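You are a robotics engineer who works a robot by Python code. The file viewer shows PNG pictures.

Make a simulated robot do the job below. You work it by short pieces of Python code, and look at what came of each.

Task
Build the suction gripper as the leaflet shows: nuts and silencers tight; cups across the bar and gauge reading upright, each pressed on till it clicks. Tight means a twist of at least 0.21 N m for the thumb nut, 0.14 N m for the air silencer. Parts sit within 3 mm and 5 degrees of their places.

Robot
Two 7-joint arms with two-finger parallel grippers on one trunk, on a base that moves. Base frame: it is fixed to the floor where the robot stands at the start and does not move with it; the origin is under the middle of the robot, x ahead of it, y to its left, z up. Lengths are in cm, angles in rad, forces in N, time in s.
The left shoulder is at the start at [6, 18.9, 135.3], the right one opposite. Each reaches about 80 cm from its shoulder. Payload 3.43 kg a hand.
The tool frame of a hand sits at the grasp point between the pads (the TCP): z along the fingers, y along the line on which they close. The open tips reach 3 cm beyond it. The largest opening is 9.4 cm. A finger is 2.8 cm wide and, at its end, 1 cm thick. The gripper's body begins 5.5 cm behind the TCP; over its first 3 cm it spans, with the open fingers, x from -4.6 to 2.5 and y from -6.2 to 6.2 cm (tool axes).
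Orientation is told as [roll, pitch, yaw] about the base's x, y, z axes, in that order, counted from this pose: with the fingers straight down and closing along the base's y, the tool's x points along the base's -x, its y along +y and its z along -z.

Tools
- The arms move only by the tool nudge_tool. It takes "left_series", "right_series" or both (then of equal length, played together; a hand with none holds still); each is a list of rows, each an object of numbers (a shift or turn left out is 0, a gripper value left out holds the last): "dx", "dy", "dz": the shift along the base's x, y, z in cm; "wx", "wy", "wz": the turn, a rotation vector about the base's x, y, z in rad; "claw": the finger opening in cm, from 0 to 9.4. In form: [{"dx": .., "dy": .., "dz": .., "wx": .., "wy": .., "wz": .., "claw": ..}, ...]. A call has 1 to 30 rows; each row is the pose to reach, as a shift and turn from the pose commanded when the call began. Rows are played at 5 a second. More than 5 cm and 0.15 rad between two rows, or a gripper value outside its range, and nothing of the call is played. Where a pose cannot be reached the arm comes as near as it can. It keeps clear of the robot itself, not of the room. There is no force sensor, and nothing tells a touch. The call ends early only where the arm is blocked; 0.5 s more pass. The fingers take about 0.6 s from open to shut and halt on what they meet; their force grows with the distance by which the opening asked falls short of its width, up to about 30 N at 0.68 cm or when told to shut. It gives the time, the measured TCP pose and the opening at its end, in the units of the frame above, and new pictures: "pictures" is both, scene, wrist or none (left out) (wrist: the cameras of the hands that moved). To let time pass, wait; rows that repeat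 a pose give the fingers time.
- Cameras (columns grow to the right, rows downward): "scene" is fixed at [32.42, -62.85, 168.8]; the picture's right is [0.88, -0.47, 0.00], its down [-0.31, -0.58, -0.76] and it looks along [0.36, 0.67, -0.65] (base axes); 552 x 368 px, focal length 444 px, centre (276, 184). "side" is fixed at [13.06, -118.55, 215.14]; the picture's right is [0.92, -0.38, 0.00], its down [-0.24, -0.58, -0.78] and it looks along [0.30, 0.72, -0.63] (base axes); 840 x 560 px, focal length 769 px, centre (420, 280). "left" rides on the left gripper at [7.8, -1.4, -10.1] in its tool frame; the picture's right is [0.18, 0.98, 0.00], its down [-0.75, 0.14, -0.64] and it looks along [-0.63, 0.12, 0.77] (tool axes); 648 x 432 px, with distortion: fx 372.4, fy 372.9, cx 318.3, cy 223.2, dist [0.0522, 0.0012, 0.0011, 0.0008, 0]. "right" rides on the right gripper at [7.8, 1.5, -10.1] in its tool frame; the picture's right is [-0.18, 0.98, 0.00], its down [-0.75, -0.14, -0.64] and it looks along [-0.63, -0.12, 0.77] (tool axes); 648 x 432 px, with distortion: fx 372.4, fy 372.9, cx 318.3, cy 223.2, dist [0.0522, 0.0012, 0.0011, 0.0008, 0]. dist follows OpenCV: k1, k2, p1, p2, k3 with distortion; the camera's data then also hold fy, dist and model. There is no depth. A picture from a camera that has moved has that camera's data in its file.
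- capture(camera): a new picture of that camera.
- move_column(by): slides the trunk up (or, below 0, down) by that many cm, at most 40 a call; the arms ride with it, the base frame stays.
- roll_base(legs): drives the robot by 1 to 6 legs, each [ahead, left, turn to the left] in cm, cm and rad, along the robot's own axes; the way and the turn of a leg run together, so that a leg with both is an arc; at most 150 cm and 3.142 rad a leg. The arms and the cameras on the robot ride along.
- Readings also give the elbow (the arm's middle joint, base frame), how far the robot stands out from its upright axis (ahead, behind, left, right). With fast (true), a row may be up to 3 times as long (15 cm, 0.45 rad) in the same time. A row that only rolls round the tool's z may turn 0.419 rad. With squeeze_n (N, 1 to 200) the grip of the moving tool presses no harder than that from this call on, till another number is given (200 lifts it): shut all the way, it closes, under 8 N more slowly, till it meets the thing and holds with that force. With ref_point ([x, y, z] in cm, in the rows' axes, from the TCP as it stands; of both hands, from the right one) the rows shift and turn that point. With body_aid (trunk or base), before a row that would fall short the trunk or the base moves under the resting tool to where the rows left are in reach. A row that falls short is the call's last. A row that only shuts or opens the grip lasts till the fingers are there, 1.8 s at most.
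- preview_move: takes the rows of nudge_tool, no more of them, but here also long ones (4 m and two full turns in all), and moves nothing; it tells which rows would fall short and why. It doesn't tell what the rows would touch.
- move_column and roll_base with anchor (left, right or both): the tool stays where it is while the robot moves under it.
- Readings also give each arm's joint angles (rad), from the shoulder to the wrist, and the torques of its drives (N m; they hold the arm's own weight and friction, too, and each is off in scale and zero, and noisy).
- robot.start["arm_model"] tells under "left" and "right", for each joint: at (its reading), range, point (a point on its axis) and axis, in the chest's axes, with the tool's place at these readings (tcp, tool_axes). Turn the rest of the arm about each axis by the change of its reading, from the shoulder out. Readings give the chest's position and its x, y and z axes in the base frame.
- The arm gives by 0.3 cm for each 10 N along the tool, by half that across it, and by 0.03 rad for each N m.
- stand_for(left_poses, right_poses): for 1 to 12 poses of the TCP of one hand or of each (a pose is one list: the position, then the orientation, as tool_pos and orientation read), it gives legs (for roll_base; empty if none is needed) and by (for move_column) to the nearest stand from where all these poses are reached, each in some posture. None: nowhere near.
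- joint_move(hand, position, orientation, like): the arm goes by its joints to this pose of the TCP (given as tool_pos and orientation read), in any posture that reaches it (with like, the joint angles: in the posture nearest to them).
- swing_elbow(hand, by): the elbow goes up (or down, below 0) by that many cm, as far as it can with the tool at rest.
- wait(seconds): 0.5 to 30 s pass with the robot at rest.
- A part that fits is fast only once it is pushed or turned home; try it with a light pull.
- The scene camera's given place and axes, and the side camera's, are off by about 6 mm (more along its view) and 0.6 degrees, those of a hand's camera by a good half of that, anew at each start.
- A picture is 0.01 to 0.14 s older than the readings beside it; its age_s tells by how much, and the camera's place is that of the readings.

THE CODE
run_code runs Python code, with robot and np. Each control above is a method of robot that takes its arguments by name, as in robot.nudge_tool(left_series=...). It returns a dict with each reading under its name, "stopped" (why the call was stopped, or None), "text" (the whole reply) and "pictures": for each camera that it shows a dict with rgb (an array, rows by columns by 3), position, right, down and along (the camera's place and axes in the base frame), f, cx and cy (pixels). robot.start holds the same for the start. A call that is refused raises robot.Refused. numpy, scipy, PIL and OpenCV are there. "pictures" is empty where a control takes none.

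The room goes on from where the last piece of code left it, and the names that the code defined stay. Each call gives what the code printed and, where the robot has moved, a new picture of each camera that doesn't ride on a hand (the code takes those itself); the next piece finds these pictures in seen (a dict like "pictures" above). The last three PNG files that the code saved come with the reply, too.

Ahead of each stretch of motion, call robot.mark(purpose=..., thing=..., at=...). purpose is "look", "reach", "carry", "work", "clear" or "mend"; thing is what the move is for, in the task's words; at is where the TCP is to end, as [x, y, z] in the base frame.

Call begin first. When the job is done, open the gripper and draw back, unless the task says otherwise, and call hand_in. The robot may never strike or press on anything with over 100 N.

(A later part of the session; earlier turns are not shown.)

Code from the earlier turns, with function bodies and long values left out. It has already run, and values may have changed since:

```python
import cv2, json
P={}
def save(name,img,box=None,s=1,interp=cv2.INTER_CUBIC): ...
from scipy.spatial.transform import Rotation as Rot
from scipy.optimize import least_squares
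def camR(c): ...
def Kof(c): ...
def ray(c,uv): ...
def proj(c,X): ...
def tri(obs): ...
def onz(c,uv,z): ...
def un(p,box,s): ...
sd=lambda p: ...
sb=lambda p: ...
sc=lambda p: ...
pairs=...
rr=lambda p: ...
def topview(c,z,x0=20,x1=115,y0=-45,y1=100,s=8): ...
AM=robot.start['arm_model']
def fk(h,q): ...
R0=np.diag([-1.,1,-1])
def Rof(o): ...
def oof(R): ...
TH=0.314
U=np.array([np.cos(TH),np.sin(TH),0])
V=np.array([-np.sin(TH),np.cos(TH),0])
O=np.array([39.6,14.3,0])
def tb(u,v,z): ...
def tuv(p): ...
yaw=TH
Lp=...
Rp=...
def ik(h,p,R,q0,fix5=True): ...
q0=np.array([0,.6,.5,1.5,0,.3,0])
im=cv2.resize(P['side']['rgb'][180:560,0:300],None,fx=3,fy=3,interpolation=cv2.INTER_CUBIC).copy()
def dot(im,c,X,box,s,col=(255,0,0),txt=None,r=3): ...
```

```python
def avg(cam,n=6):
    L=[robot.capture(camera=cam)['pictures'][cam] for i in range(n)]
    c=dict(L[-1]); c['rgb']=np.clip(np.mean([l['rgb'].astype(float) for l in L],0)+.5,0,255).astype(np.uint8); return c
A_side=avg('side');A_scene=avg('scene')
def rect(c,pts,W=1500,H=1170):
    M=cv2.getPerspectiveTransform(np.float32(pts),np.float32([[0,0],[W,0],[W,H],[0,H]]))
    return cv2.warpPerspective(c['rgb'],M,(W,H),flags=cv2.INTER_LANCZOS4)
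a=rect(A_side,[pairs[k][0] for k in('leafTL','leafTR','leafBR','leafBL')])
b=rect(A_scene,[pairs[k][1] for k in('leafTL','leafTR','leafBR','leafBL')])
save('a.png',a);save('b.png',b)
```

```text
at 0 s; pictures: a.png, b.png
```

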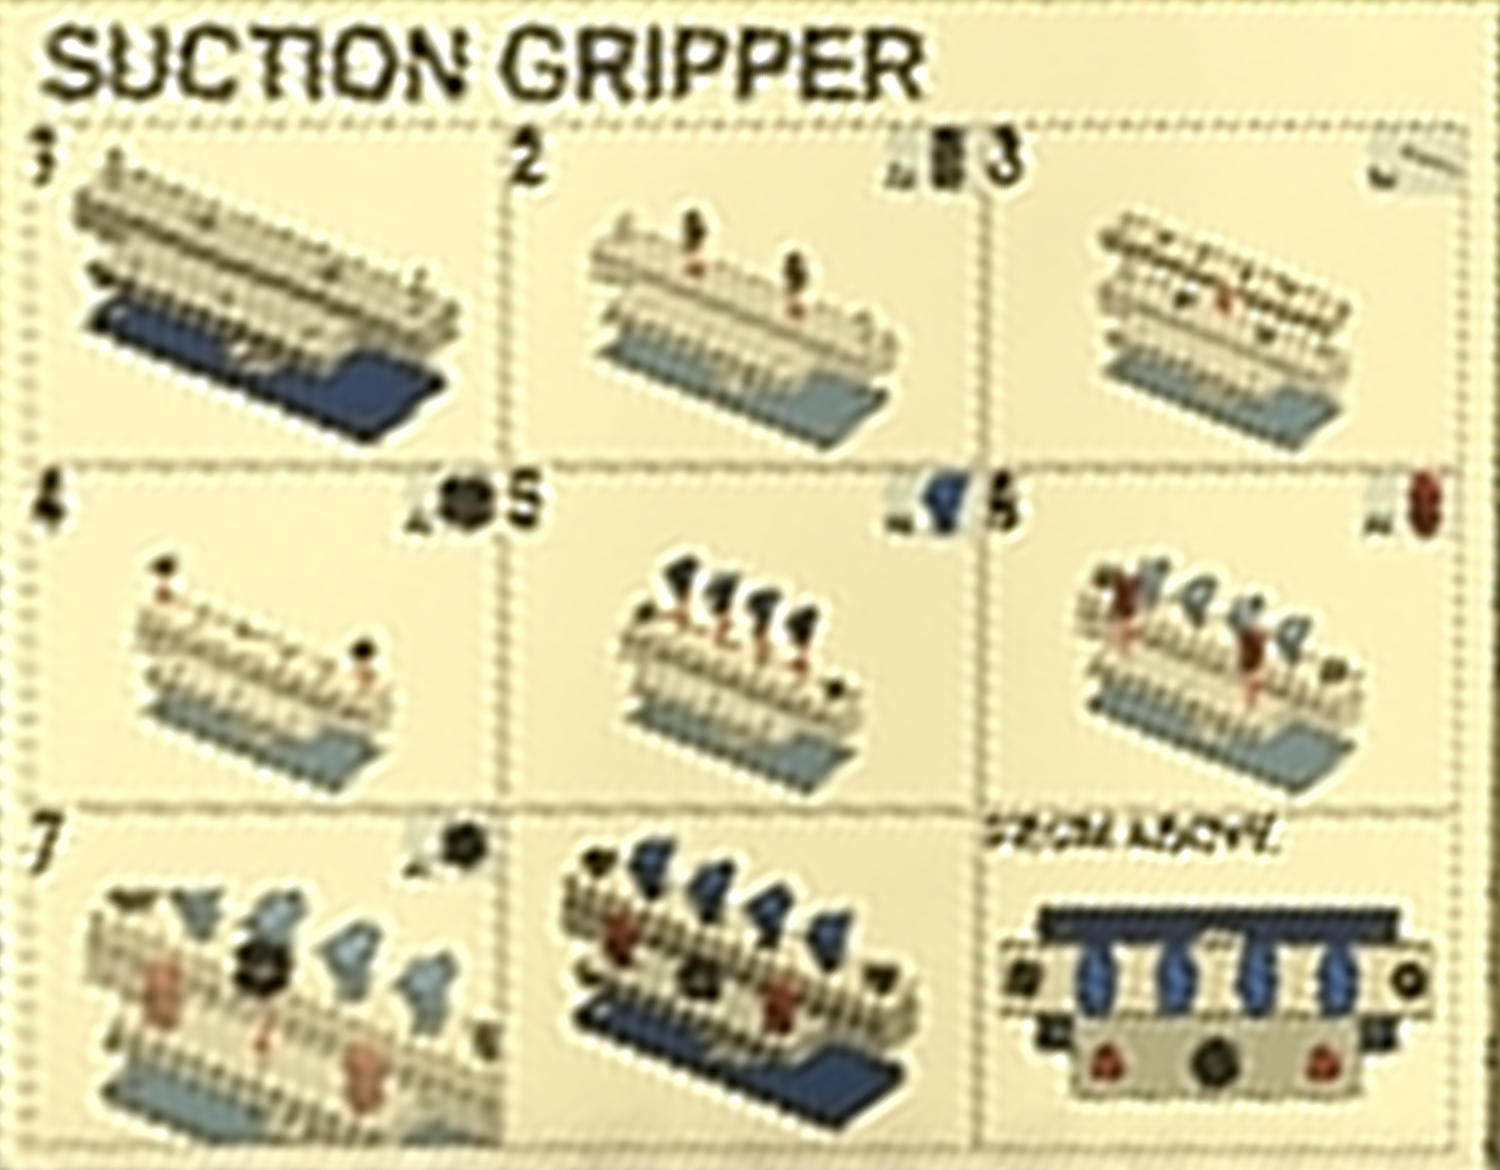

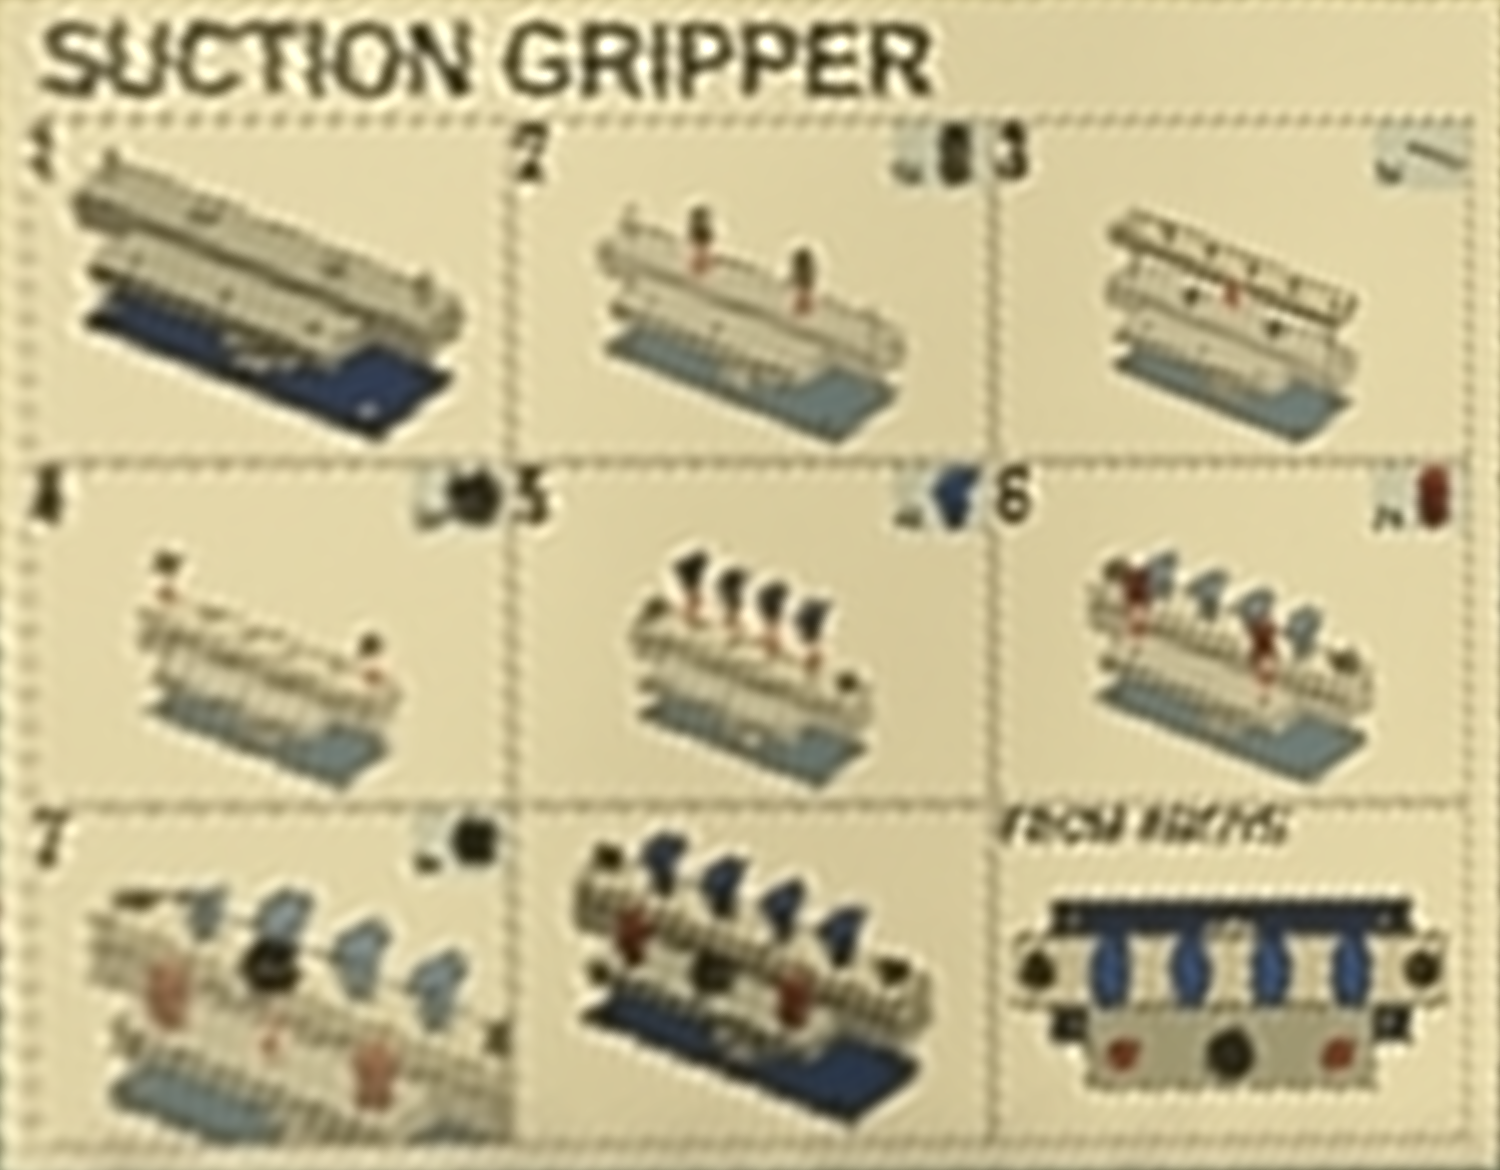

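```python
robot.mark(purpose="reach",thing="first filter (stand at the bench)",at=[63.3,-7.8,90])
r=robot.roll_base(legs=[[32.4,13.7,0.314]])
print(r['text'])
S=r
cl=avg('left',3);cr=avg('right',3)
save('a.png',np.hstack([cl['rgb'][::-1,::-1],cr['rgb'][::-1,::-1]]))
```

```text
clock: 2.4
left_tool_pos: [37.23, 73.04, 116.15]
left_orientation: [-0.001, 0.0, 0.311]
left_opening: 9.41
left_joint angles: [1.047, 0.372, 0.428, 1.836, 0.0, 0.506, -1.047]
left_joint torques: [-0.12, -11.19, -8.44, -2.18, -0.04, -0.08, 0.11]
left_elbow: [33.75, 57.28, 158.64]
right_tool_pos: [76.51, -3.0, 119.39]
right_orientation: [0.0, 0.001, 0.311]
right_opening: 9.42
right_joint angles: [0.457, 0.328, 0.356, 1.874, -0.002, 0.583, -0.454]
right_joint torques: [-0.77, -10.13, -7.91, -3.63, -0.01, -0.02, 0.11]
right_elbow: [58.86, -0.17, 160.45]
trunk travel left (down, up): [-92.5, 6.5]
robot x, y, heading: [29.75, 18.86, 0.316]
stands out: [43.2, 24.2, 56.0, 40.9]
chest position: [29.72, 18.32, 135.23]
chest axes: [[0.952, 0.3061, 0.0011], [-0.3061, 0.952, 0.0004], [-0.0009, -0.0007, 1.0]]
at 2 s; pictures: scene, side, a.png
```

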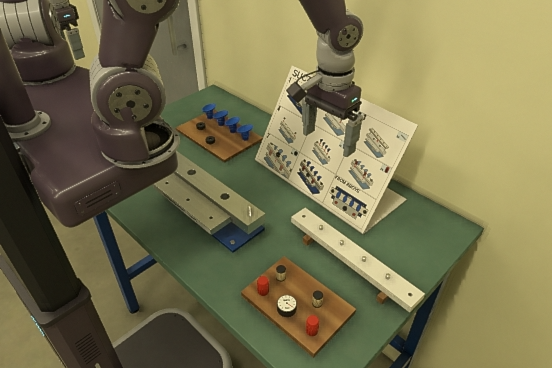

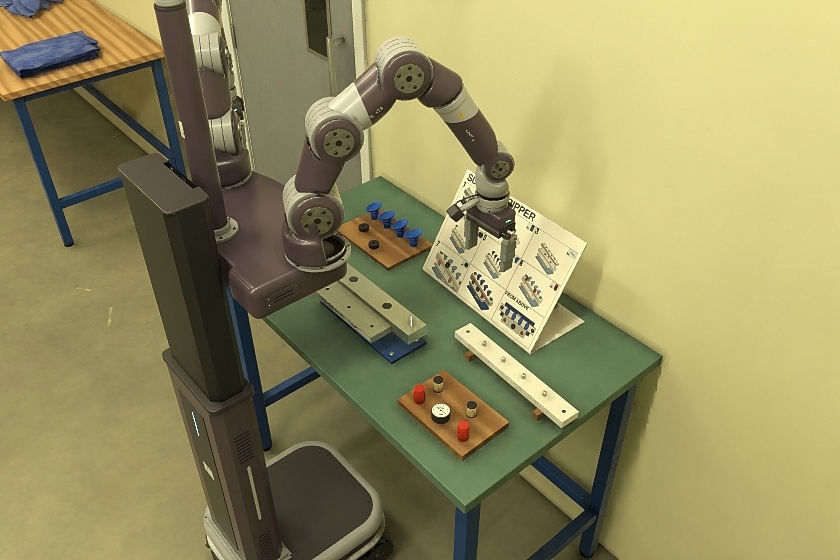

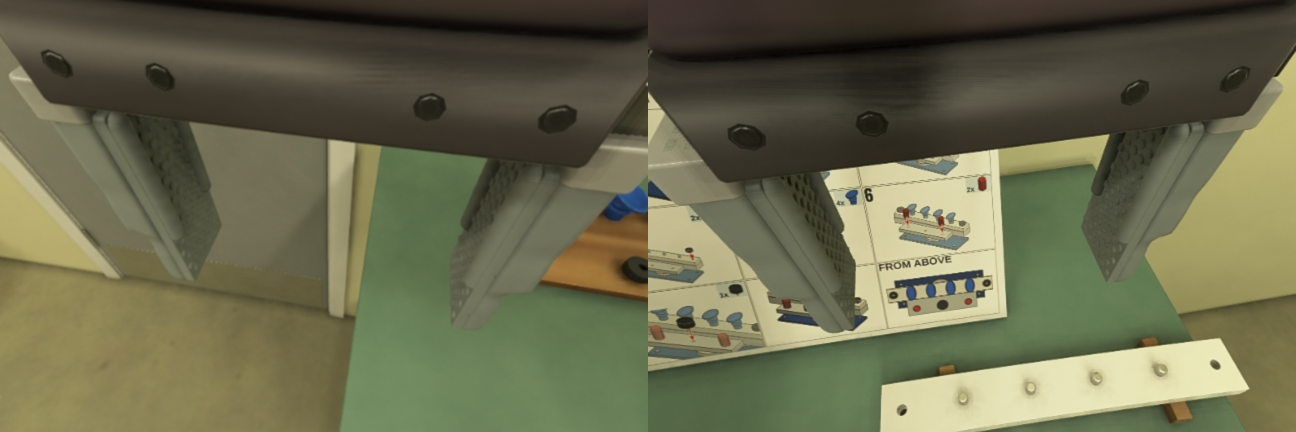

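```python
B_side=avg('side');B_scene=avg('scene')
VIEWS={'r0':P['right'],'l0':P['left'],'r1':cr,'l1':cl}
save('a.png',B_scene['rgb'],(145,140,285,260),8)
save('b.png',B_side['rgb'],(310,250,440,370),8)
save('c.png',cr['rgb'][::-1,::-1],(0,140,400,380),4)
```

```text
at 2 s; pictures: a.png, b.png, c.png
```

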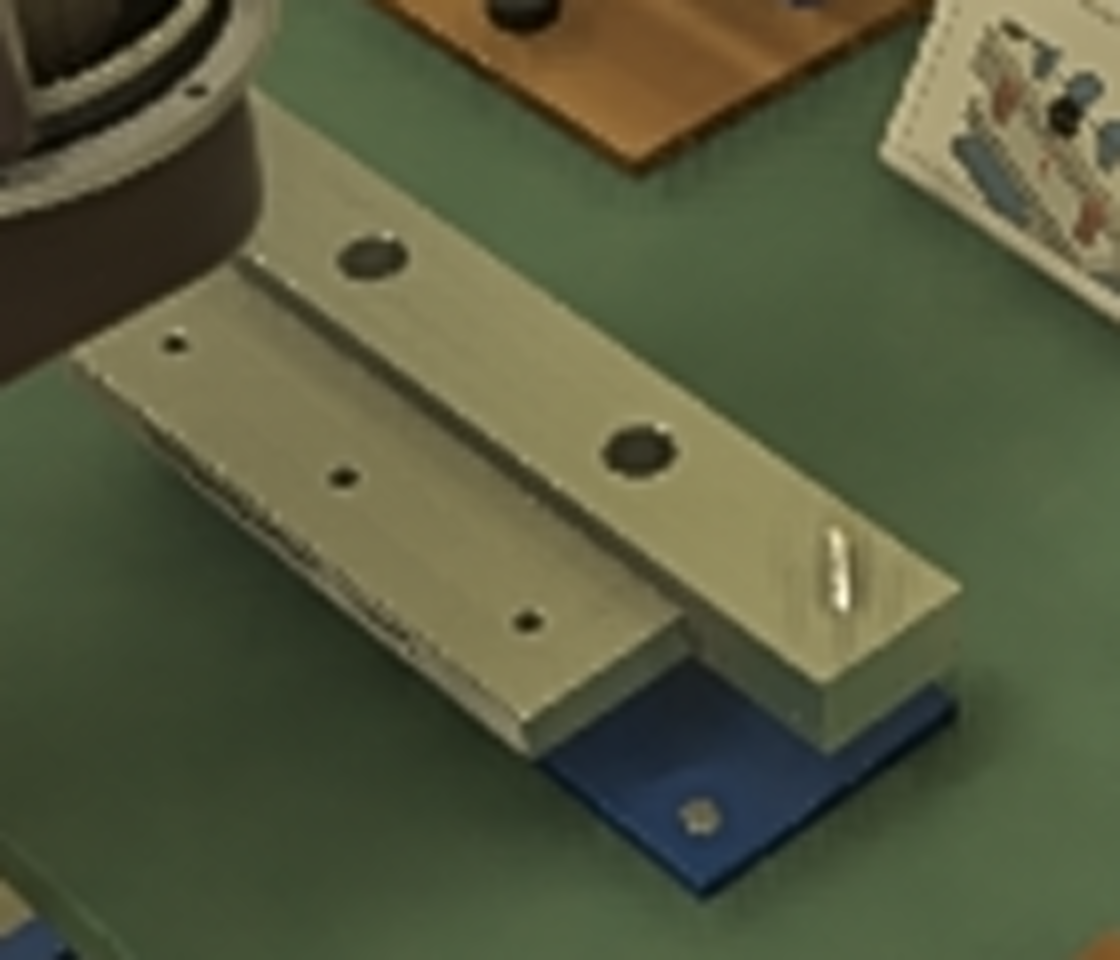

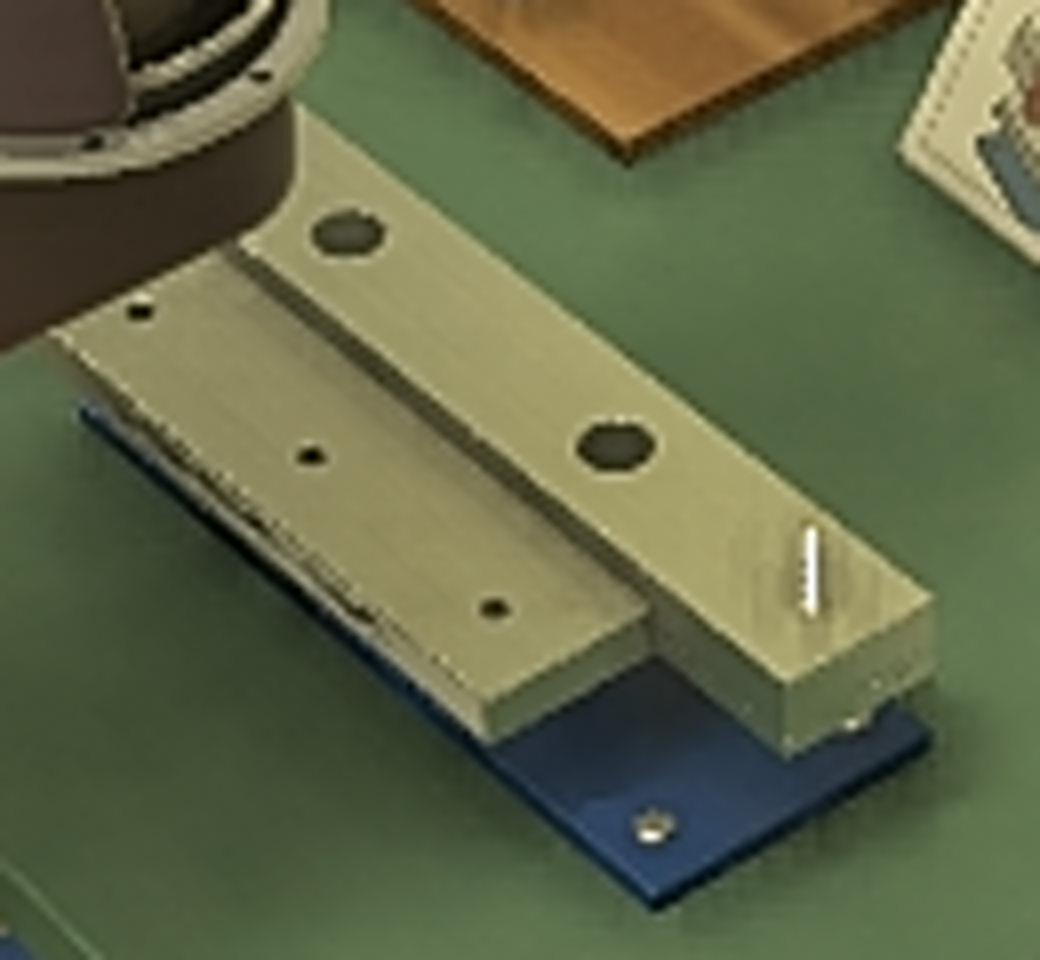

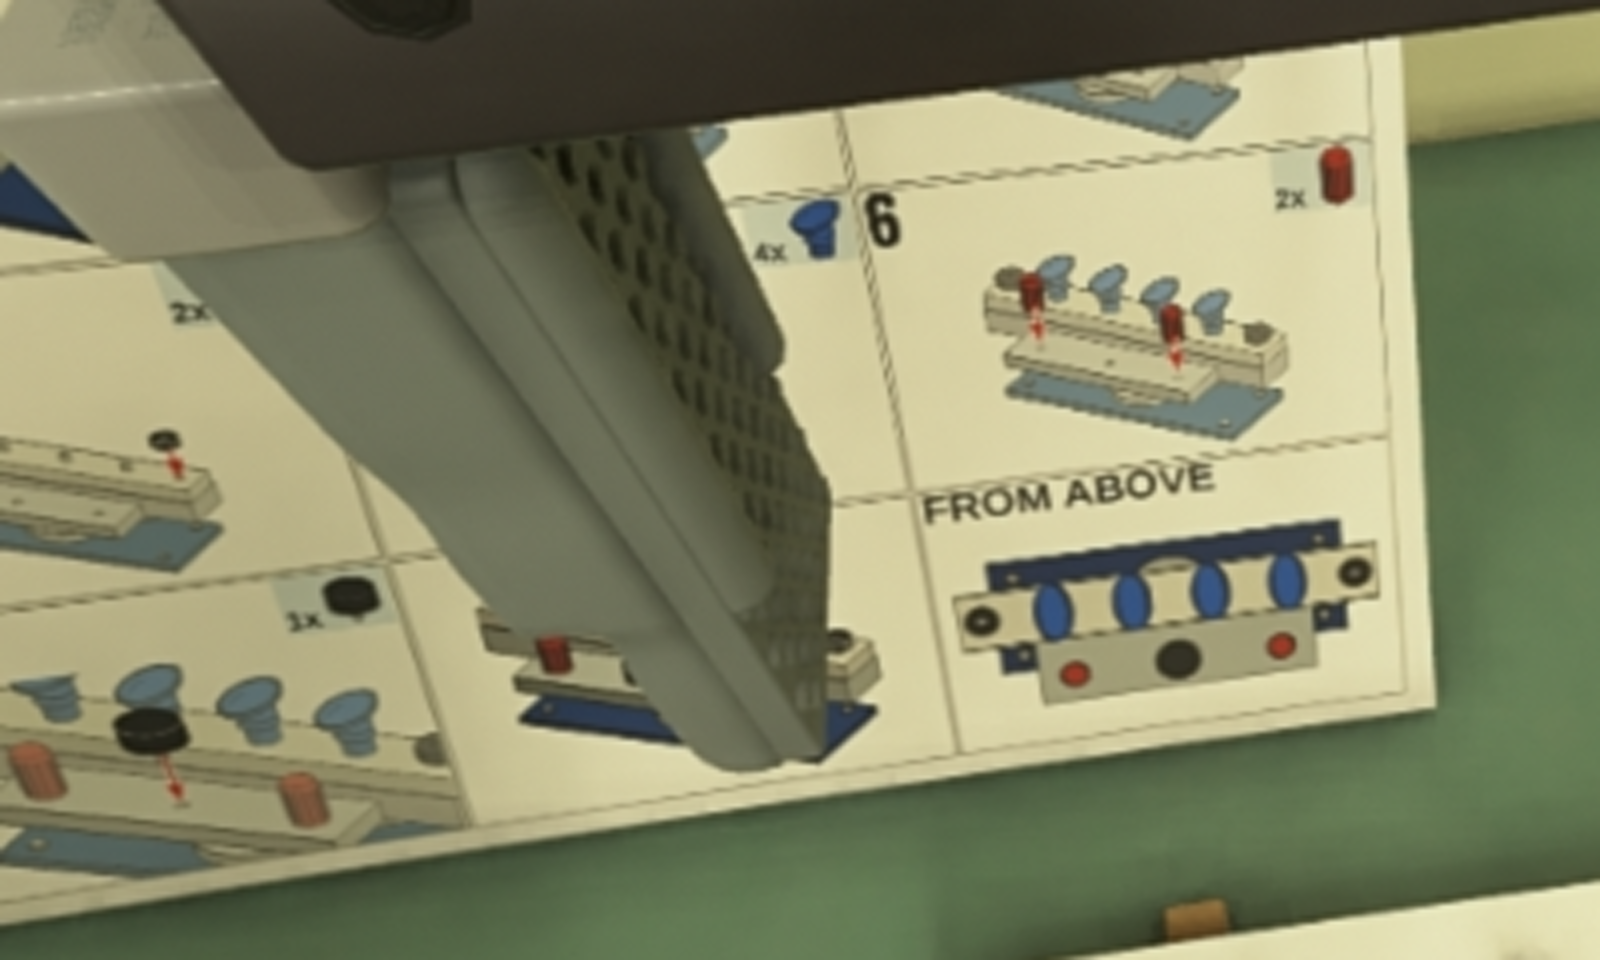

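```python
CMD={h:[np.array(S[h+'_tool_pos'],float),Rof([0,0,0.311])] for h in('left','right')}
LOG=[]
def Rz(a): return Rot.from_rotvec([0,0,a]).as_matrix()
def Ryaw(a): return Rz(a)@R0
def smooth_path(p0,R0_,wps,step=4.0,rstep=0.13,ease=True,blend=3.0):
    # wps: list of (p,R); corners rounded
    Ps=[np.array(p0,float)]+[np.array(w[0],float) for w in wps]; Rs=[R0_]+[w[1] for w in wps]
    pts=[];rv=[]
    for i in range(len(wps)):
        d=Rot.from_matrix(Rs[i+1]@Rs[i].T).as_rotvec(); L=max(np.linalg.norm(Ps[i+1]-Ps[i]),np.linalg.norm(d)*step/rstep); n=max(2,int(L/0.1))
        for t in np.linspace(0,1,n,endpoint=False):
            pts.append(Ps[i]+t*(Ps[i+1]-Ps[i])); rv.append(Rot.from_matrix(Rot.from_rotvec(d*t).as_matrix()@Rs[i]).as_quat())
    pts.append(Ps[-1]);rv.append(Rot.from_matrix(Rs[-1]).as_quat());pts=np.array(pts);N=len(pts)
    sm=pts.copy();w=int(blend/0.1)
    for i in range(N):
        k=min(w,i,N-1-i); sm[i]=pts[i-k:i+k+1].mean(0)
    L=N*0.1
    n=max(1,int(np.ceil(L/step+(1.5 if ease else 0))))
    wts=np.ones(n)
    if ease and n>=4: wts[0]=.5;wts[-1]=.35;wts[-2]=.75
    elif ease and n>=2: wts[-1]=.6
    s=np.cumsum(wts)/wts.sum()
    return [(sm[int(round(t*(N-1)))],Rot.from_quat(rv[int(round(t*(N-1)))]).as_matrix()) for t in s]
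def rows_of(h,poses,claw=None):
    p0,Rc=CMD[h];rows=[]
    for i,(p,R) in enumerate(poses):
        d=p-p0;w=Rot.from_matrix(R@Rc.T).as_rotvec()
        row=dict(dx=float(d[0]),dy=float(d[1]),dz=float(d[2]),wx=float(w[0]),wy=float(w[1]),wz=float(w[2]))
        if claw is not None:
            c=claw[i] if hasattr(claw,'__len__') else claw
            if c is not None: row['claw']=float(c)
        rows.append(row)
    return rows
def report(h,r):
    p=np.array(r[h+'_tool_pos']);R=Rof(r[h+'_orientation'])
    print(h,'t',r['clock'],'pos',p,'err',p-CMD[h][0],'rerr',np.round(Rot.from_matrix(R@CMD[h][1].T).as_rotvec()*1000),'open',r[h+'_opening'],'stop',r['stopped'])
    print('   q',r[h+'_joint angles'],'tau',r[h+'_joint torques'])
def play(h,poses,claw=None,quiet=False,**kw):
    global S
    r=robot.nudge_tool(**{h+'_series':rows_of(h,poses,claw)},**kw)
    CMD[h]=[np.array(poses[-1][0],float),poses[-1][1]];S=r
    LOG.append((h,CMD[h][0].copy(),CMD[h][1].copy(),{k:v for k,v in r.items() if k!='pictures'}))
    if not quiet: report(h,r)
    extra=[l for l in r['text'].split('\n') if not any(l.startswith(k) for k in('clock','left_','right_','trunk','robot x','stands','chest'))]
    if extra or r['stopped']: print('!!',r['stopped'],extra)
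    return r
def go(h,wps,claw=None,step=4.0,rstep=0.13,blend=3.0,ease=True,**kw):
    return play(h,smooth_path(*CMD[h],wps,step,rstep,ease,blend),claw,**kw)
def prev(h,wps):
    print(robot.preview_move(**{h+'_series':rows_of(h,smooth_path(*CMD[h],wps))})['text'])
def toolcam(h,c=None):
    s=-1 if h=='left' else 1
    return dict(position=np.array([7.8,1.45*s,-10.1]),right=np.array([-.1843*s,.9829,0]),down=np.array([-.7535,-.1413*s,-.6421]),along=np.array([-.6311,-.1183*s,.7666]),f=372.4,fy=372.9,cx=318.3,cy=223.2,dist=np.array([0.0522,0.0012,0.0011,0.0008,0]))
for h,c in(('right',cr),('left',cl)):
    R=Rof(S[h+'_orientation']);print(R.T@(c['position']-S[h+'_tool_pos']),(R.T@camR(c)).T.round(4).tolist())
ims=[]
for h,c in(('right',cr),('left',cl)):
    im=cv2.resize(c['rgb'][80:300],None,fx=2.5,fy=2.5,interpolation=cv2.INTER_CUBIC).copy()
    for x in(-1.4,1.4):
        for y in(-4.7,4.7):
            for z in (3,2,1,0,-1,-2,-3): dot(im,toolcam(h),[x,y,z],(0,80),2.5,r=2)
    ims.append(im)
save('a.png',np.vstack(ims))
```

```text
[ 7.85  1.58 -9.94] [[-0.1843, 0.9829, -0.0], [-0.7519, -0.141, -0.644], [-0.633, -0.1187, 0.765]]
[  7.67  -1.34 -10.15] [[0.1839, 0.9829, 0.0009], [-0.754, 0.1416, -0.6415], [-0.6306, 0.1173, 0.7672]]
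at 2 s; pictures: a.png
```

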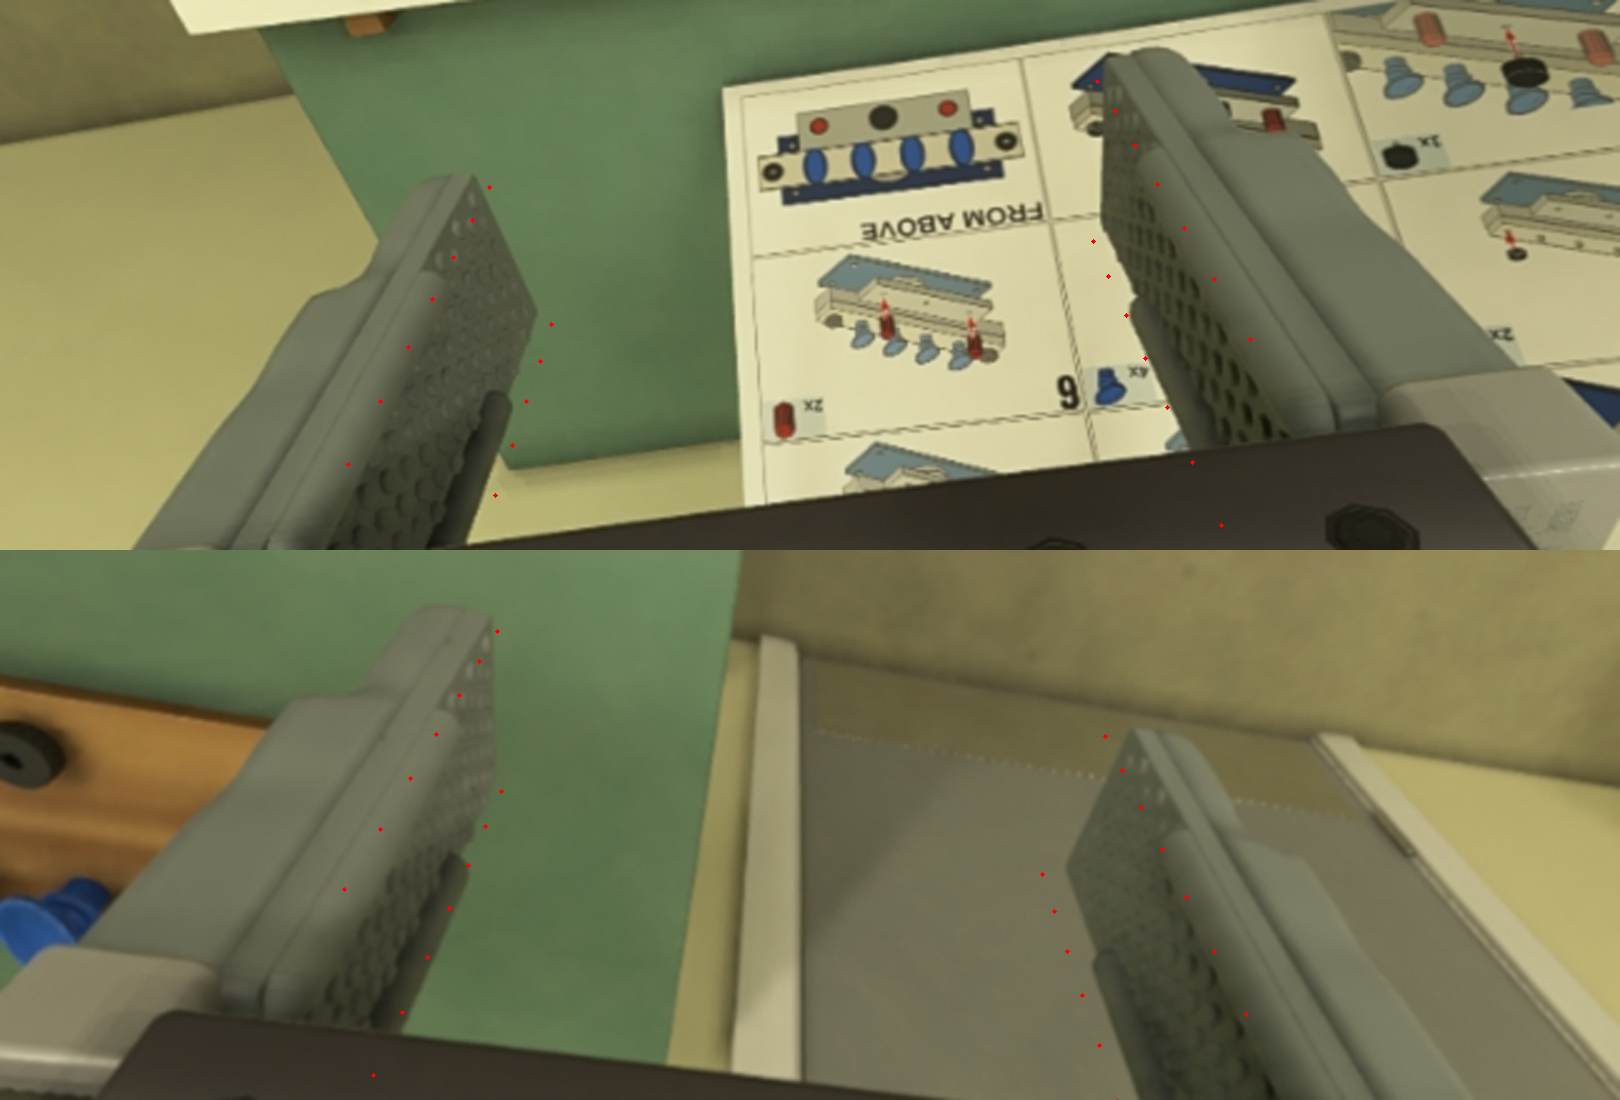

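```python
VP={}
def snap(name,h,n=3):
    c=avg(h,n); VIEWS[name]=c; VP[name]=dict(h=h,cmd=[CMD[h][0].copy(),CMD[h][1].copy()],read=[np.array(S[h+'_tool_pos']),Rof(S[h+'_orientation'])],open=S[h+'_opening'])
    t=toolcam(h);Rt=camR(c)@camR(t).T;pt=c['position']-Rt@t['position'];VP[name]['cam']=[pt,Rt]
    print(name,'cam-derived TCP',pt,'minus cmd',pt-CMD[h][0],np.round(Rot.from_matrix(Rt@CMD[h][1].T).as_rotvec()*1000,1))
    return c
_=snap('r1','right');_=snap('l1','left')
robot.mark(purpose="reach",thing="first filter",at=[63.3,-7.8,90.3])
go('right',[([63.3,-7.8,104],Ryaw(TH))],claw=5.5)
c=snap('r2','right')
save('a.png',c['rgb'],(0,0,648,330),2.5)
```

```text
r1 cam-derived TCP [ 76.45  -2.89 119.25] minus cmd [-0.06  0.11 -0.14] [ 0.  -1.5 -0.1]
l1 cam-derived TCP [ 37.31  73.17 116.19] minus cmd [0.08 0.13 0.04] [-2.1  0.  -0.4]
right t 4.8 pos [ 63.29  -7.73 103.77] err [-0.01  0.07 -0.23] rerr [-2.  0. -3.] open 5.5 stop None
   q [0.74, 0.515, 0.691, 2.054, 0.003, -0.12, -0.744] tau [-0.09, -9.81, -5.83, 0.43, 0.04, -0.04, 0.05]
!! None ["right joints allow a turn about the tool's z of: [6.283, -5.061]"]
r2 cam-derived TCP [ 63.35  -7.66 103.7 ] minus cmd [ 0.05  0.14 -0.3 ] [-2.5  0.1 -3.1]
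at 5 s; pictures: scene, side, a.png
```

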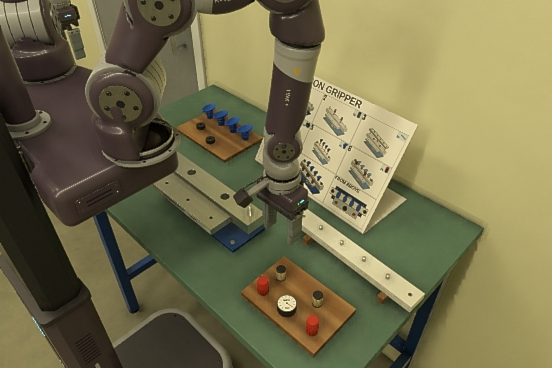

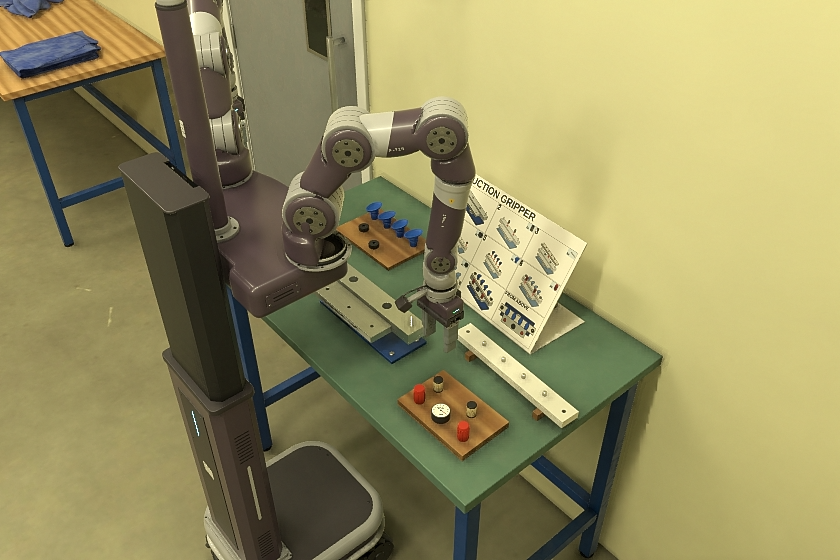

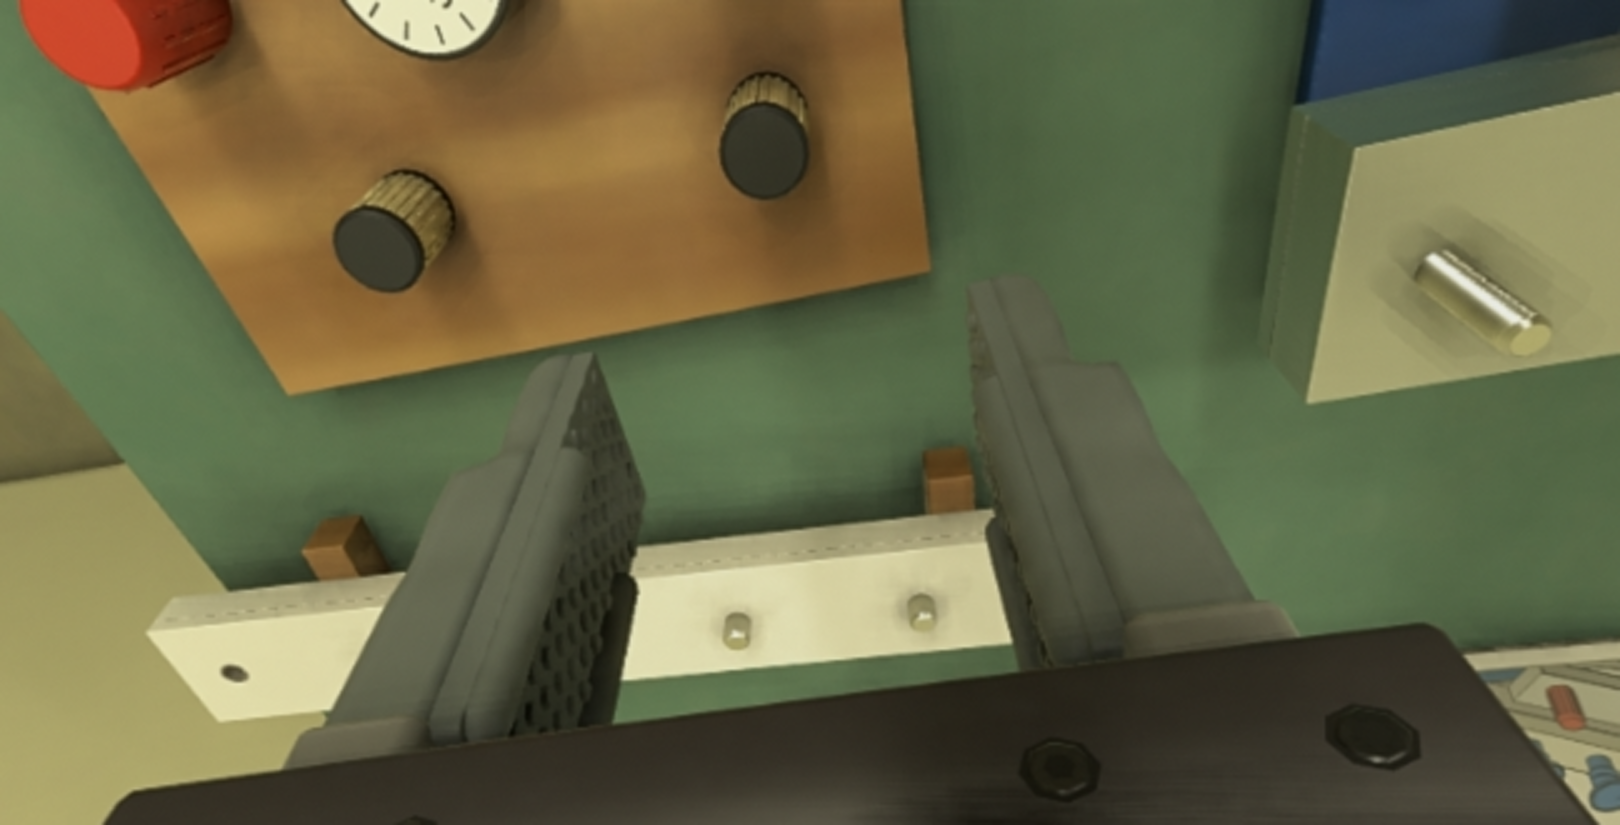

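```python
VIEWS['side']=B_side;VIEWS['scene']=B_scene;VIEWS['scene0']=A_scene
def nm(p,s=2.5,box=(0,0)): return un(p,box,s)
def fl(p): return (647-p[0],431-p[1])
OBS={k:{} for k in VIEWS}
def add(v,d): OBS.setdefault(v,{}).update({k:np.array(x,float) for k,x in d.items()})
add('r2',{'f1':nm((765,149)),'f2':nm((378,248)),'trR_fl':nm((930,271)),'trR_fr':nm((288,395)),'bodyR_n':nm((1356,149)),'bodyR_f':nm((1308,403)),'stud2top':nm((1527,339)),'barh2':nm((234,673)),'barR_n':nm((148,632)),'barR_f':nm((219,721))})
add('r0',{'sil1':rr((787,470)),'sil2':rr((424,618)),'trR_nr':rr((299,541)),'trR_nl':rr((822,313)),'trR_fl':rr((860,575)),'trR_fr':rr((400,741)),'tab_nr':rr((69,484))})
add('r1',{'barh1':fl((902-648,410)),'barh2':fl((1215-648,364)),'barR_n':fl((1249-648,389)),'barR_f':fl((1221-648,339)),'barL_f':fl((881-648,385)),'leafBR':fl(un((1436,707),(0,140),4))})
s8=lambda p:un(p,(145,140),8); d8=lambda p:un(p,(310,250),8)
add('scene',{k:pairs[k][1] for k in('sil1','sil2','gauge','f1','f2','barh1','barh2','leafBR')})
add('side',{k:pairs[k][0] for k in('sil1','sil2','gauge','f1','f2','barh1','barh2','leafBR')})
add('scene',{'trR_nr':sc((502,955)),'trR_nl':sc((68,580)),'trR_fl':sc((325,367)),'trR_fr':sc((757,686)),'barR_n':sc((1086,674)),'barR_f':sc((1170,594)),'barL_f':sc((453,74)),'barL_n':sc((367,132)),
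 'pk1':s8((373,257)),'pk2':s8((639,451)),'ps1':s8((175,344)),'pg':s8((344,477)),'ps2':s8((528,622)),'bodyR_n':s8((825,682)),'bodyR_f':s8((962,587)),'shR_n':s8((526,719))})
add('side',{'trR_nr':sd((610,1104)),'trR_nl':sd((351,879)),'trR_fl':sd((533,759)),'trR_fr':sd((796,968)),'barR_n':sd((1007,971)),'barR_f':sd((1075,929)),'barL_f':sd((642,571)),'barL_n':sd((580,607)),'tab_nr':(466,507),
 'pk1':d8((348,233)),'pk2':d8((616,446)),'ps1':d8((140,311)),'pg':d8((311,456)),'ps2':d8((494,608)),'bodyR_n':d8((786,682)),'bodyR_f':d8((933,597)),'shR_n':d8((486,702))})
def montage(items,name,half=10,s=9,cols=8):
    tiles=[]
    for v,k,u in items:
        img=VIEWS[v]['rgb'];W=2*half*s
        M=np.array([[1/s,0,u[0]-W/2/s],[0,1/s,u[1]-W/2/s]])
        t=cv2.warpAffine(img,M,(W,W),flags=cv2.INTER_CUBIC|cv2.WARP_INVERSE_MAP)
        cv2.drawMarker(t,(W//2,W//2),(255,0,255),cv2.MARKER_CROSS,9,1);cv2.putText(t,f'{v}:{k}',(2,12),0,0.45,(0,255,255),1);t[0]=0;t[:,0]=0;tiles.append(t)
    while len(tiles)%cols: tiles.append(np.zeros_like(tiles[0]))
    save(name,np.vstack([np.hstack(tiles[i:i+cols]) for i in range(0,len(tiles),cols)]))
montage([(v,k,u) for v in('r0','r1','r2') for k,u in OBS[v].items()],'a.png')
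montage([(v,k,u) for v in('scene','side') for k,u in OBS[v].items()],'b.png')
```

```text
at 5 s; pictures: a.png, b.png
```

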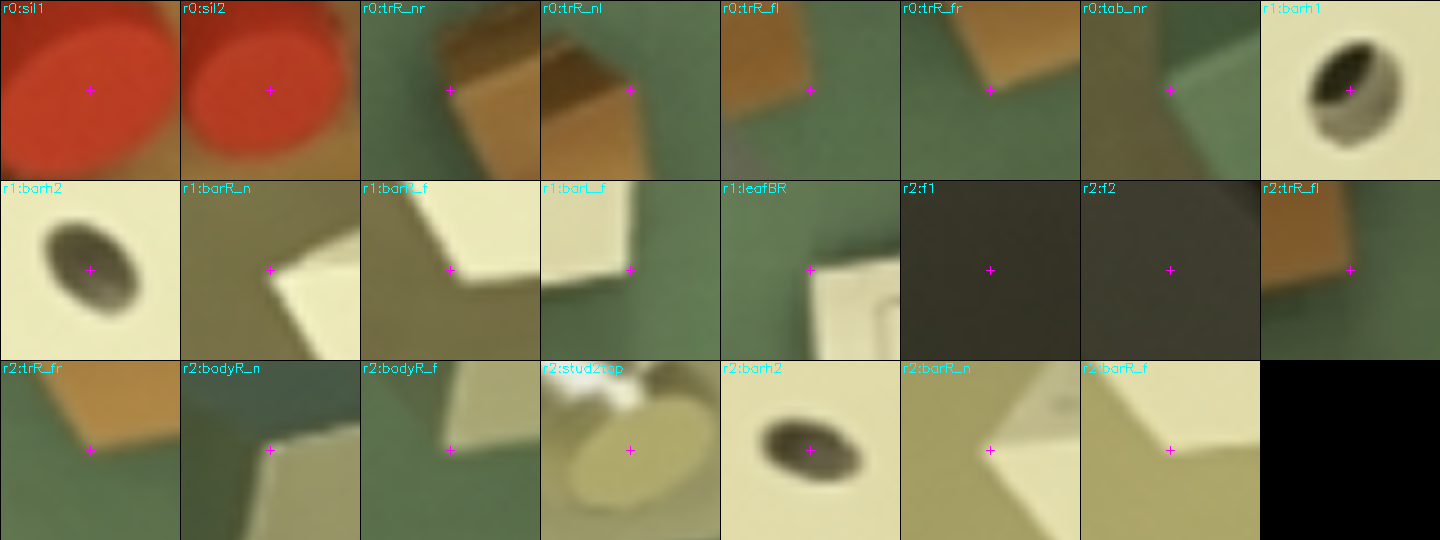

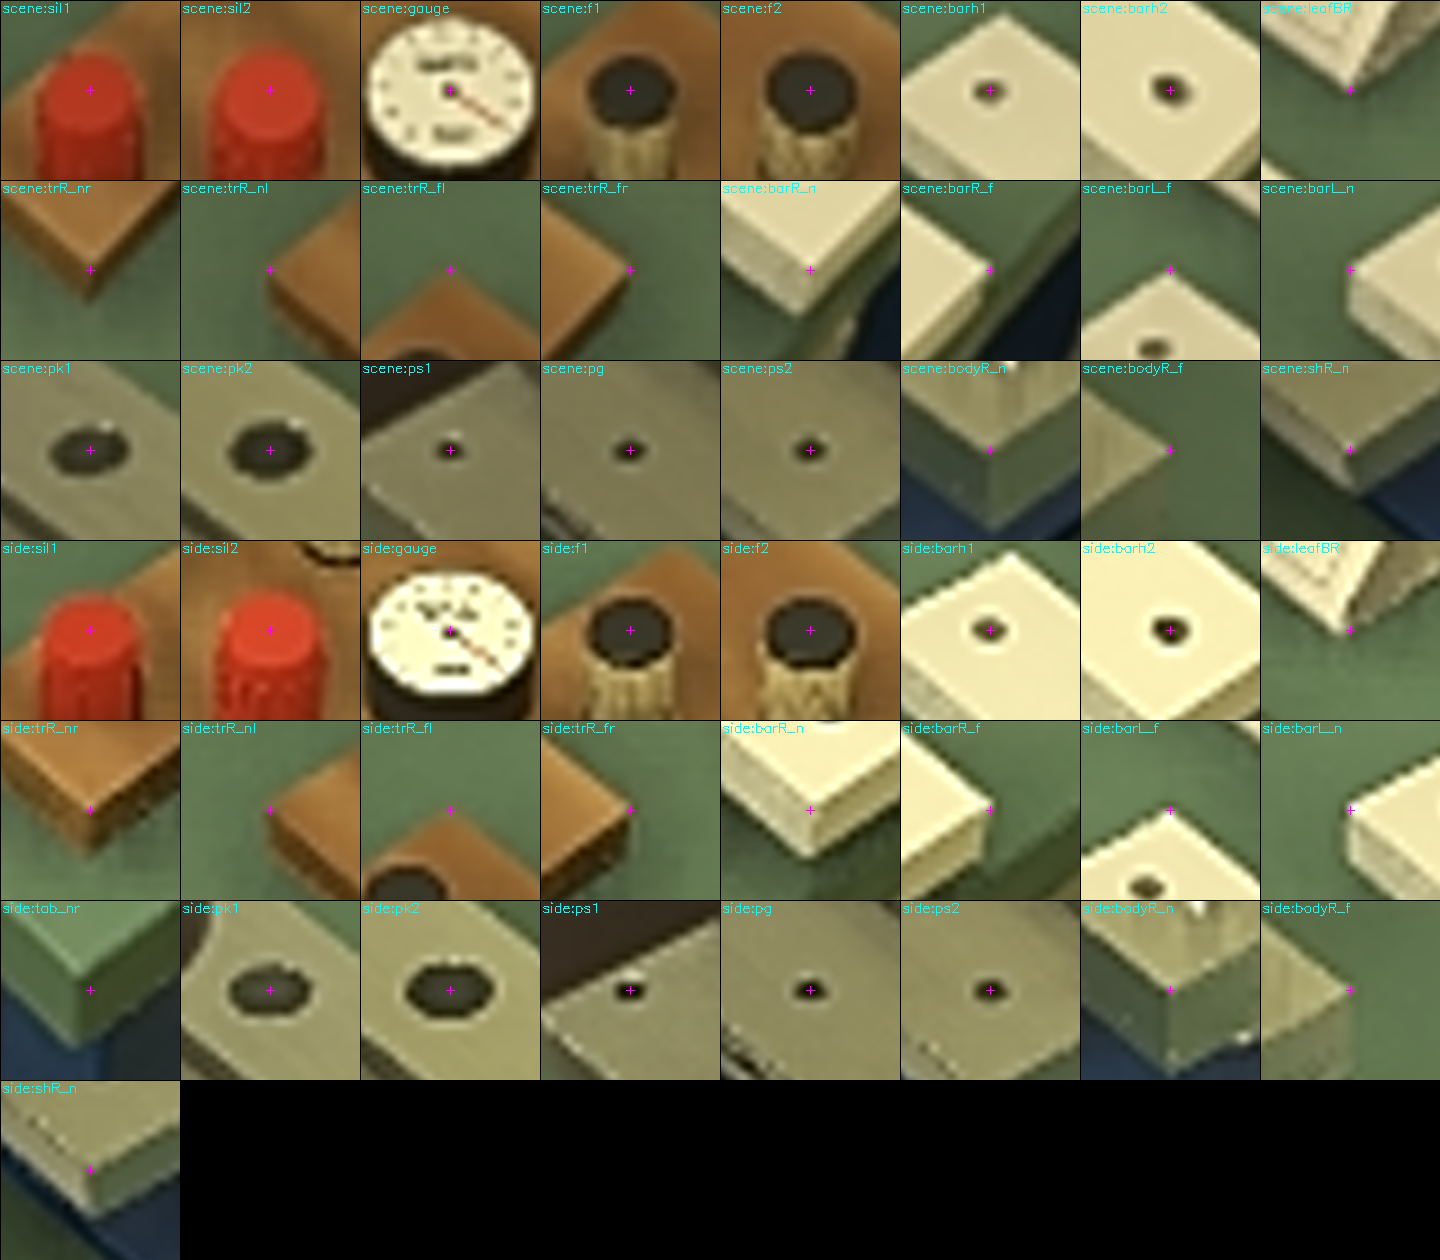

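```python
def adj(v,k,dx,dy): OBS[v][k]=OBS[v][k]+np.array([dx,dy])/9
adj('r1','barh1',5,3);adj('r1','barh2',1,-2);adj('r1','barR_n',-1,5);adj('r1','barR_f',12,13);adj('r1','barL_f',-2,2);adj('r1','leafBR',1,-1)
adj('r2','stud2top',10,2);adj('r2','bodyR_n',-4,-3);adj('r2','bodyR_f',-7,2);adj('r2','barR_n',-8,-3);adj('r2','barR_f',-2,5)
adj('side','tab_nr',-11,-14);adj('side','leafBR',-9,4);adj('r0','trR_fr',-2,4);adj('r0','sil1',-5,0);adj('r0','sil2',-3,2)
def fingers_montage(name,vs):
    items=[]
    for v,h,o in vs:
        for x in(1.4,-1.4):
            for y in(-1,1): items.append((v,f'{x},{y}',np.round(proj(toolcam(h),[x,y*(o/2+.15),3.0]))))
    montage(items,name,half=20,s=9,cols=4); return items
it=fingers_montage('a.png',[('r1','right',9.4),('r2','right',5.5),('l1','left',9.4)])
for i in it: print(i)
scr={'r1':[(61,351),(161,339),(424,307),(549,295)],'l1':[(90,312),(218,324),(488,355),(591,367)]}
montage([(v,str(i),u) for v in scr for i,u in enumerate(scr[v])],'b.png',half=24,s=7,cols=4)
```

```text
('r1', '1.4,-1', array([192., 155.]))
('r1', '1.4,1', array([443., 111.]))
('r1', '-1.4,-1', array([217., 210.]))
('r1', '-1.4,1', array([441., 176.]))
('r2', '1.4,-1', array([239., 147.]))
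('r2', '1.4,1', array([388., 121.]))
('r2', '-1.4,-1', array([260., 203.]))
('r2', '-1.4,1', array([393., 183.]))
('l1', '1.4,-1', array([194., 111.]))
('l1', '1.4,1', array([445., 155.]))
('l1', '-1.4,-1', array([196., 176.]))
('l1', '-1.4,1', array([420., 210.]))
at 5 s; pictures: a.png, b.png
```

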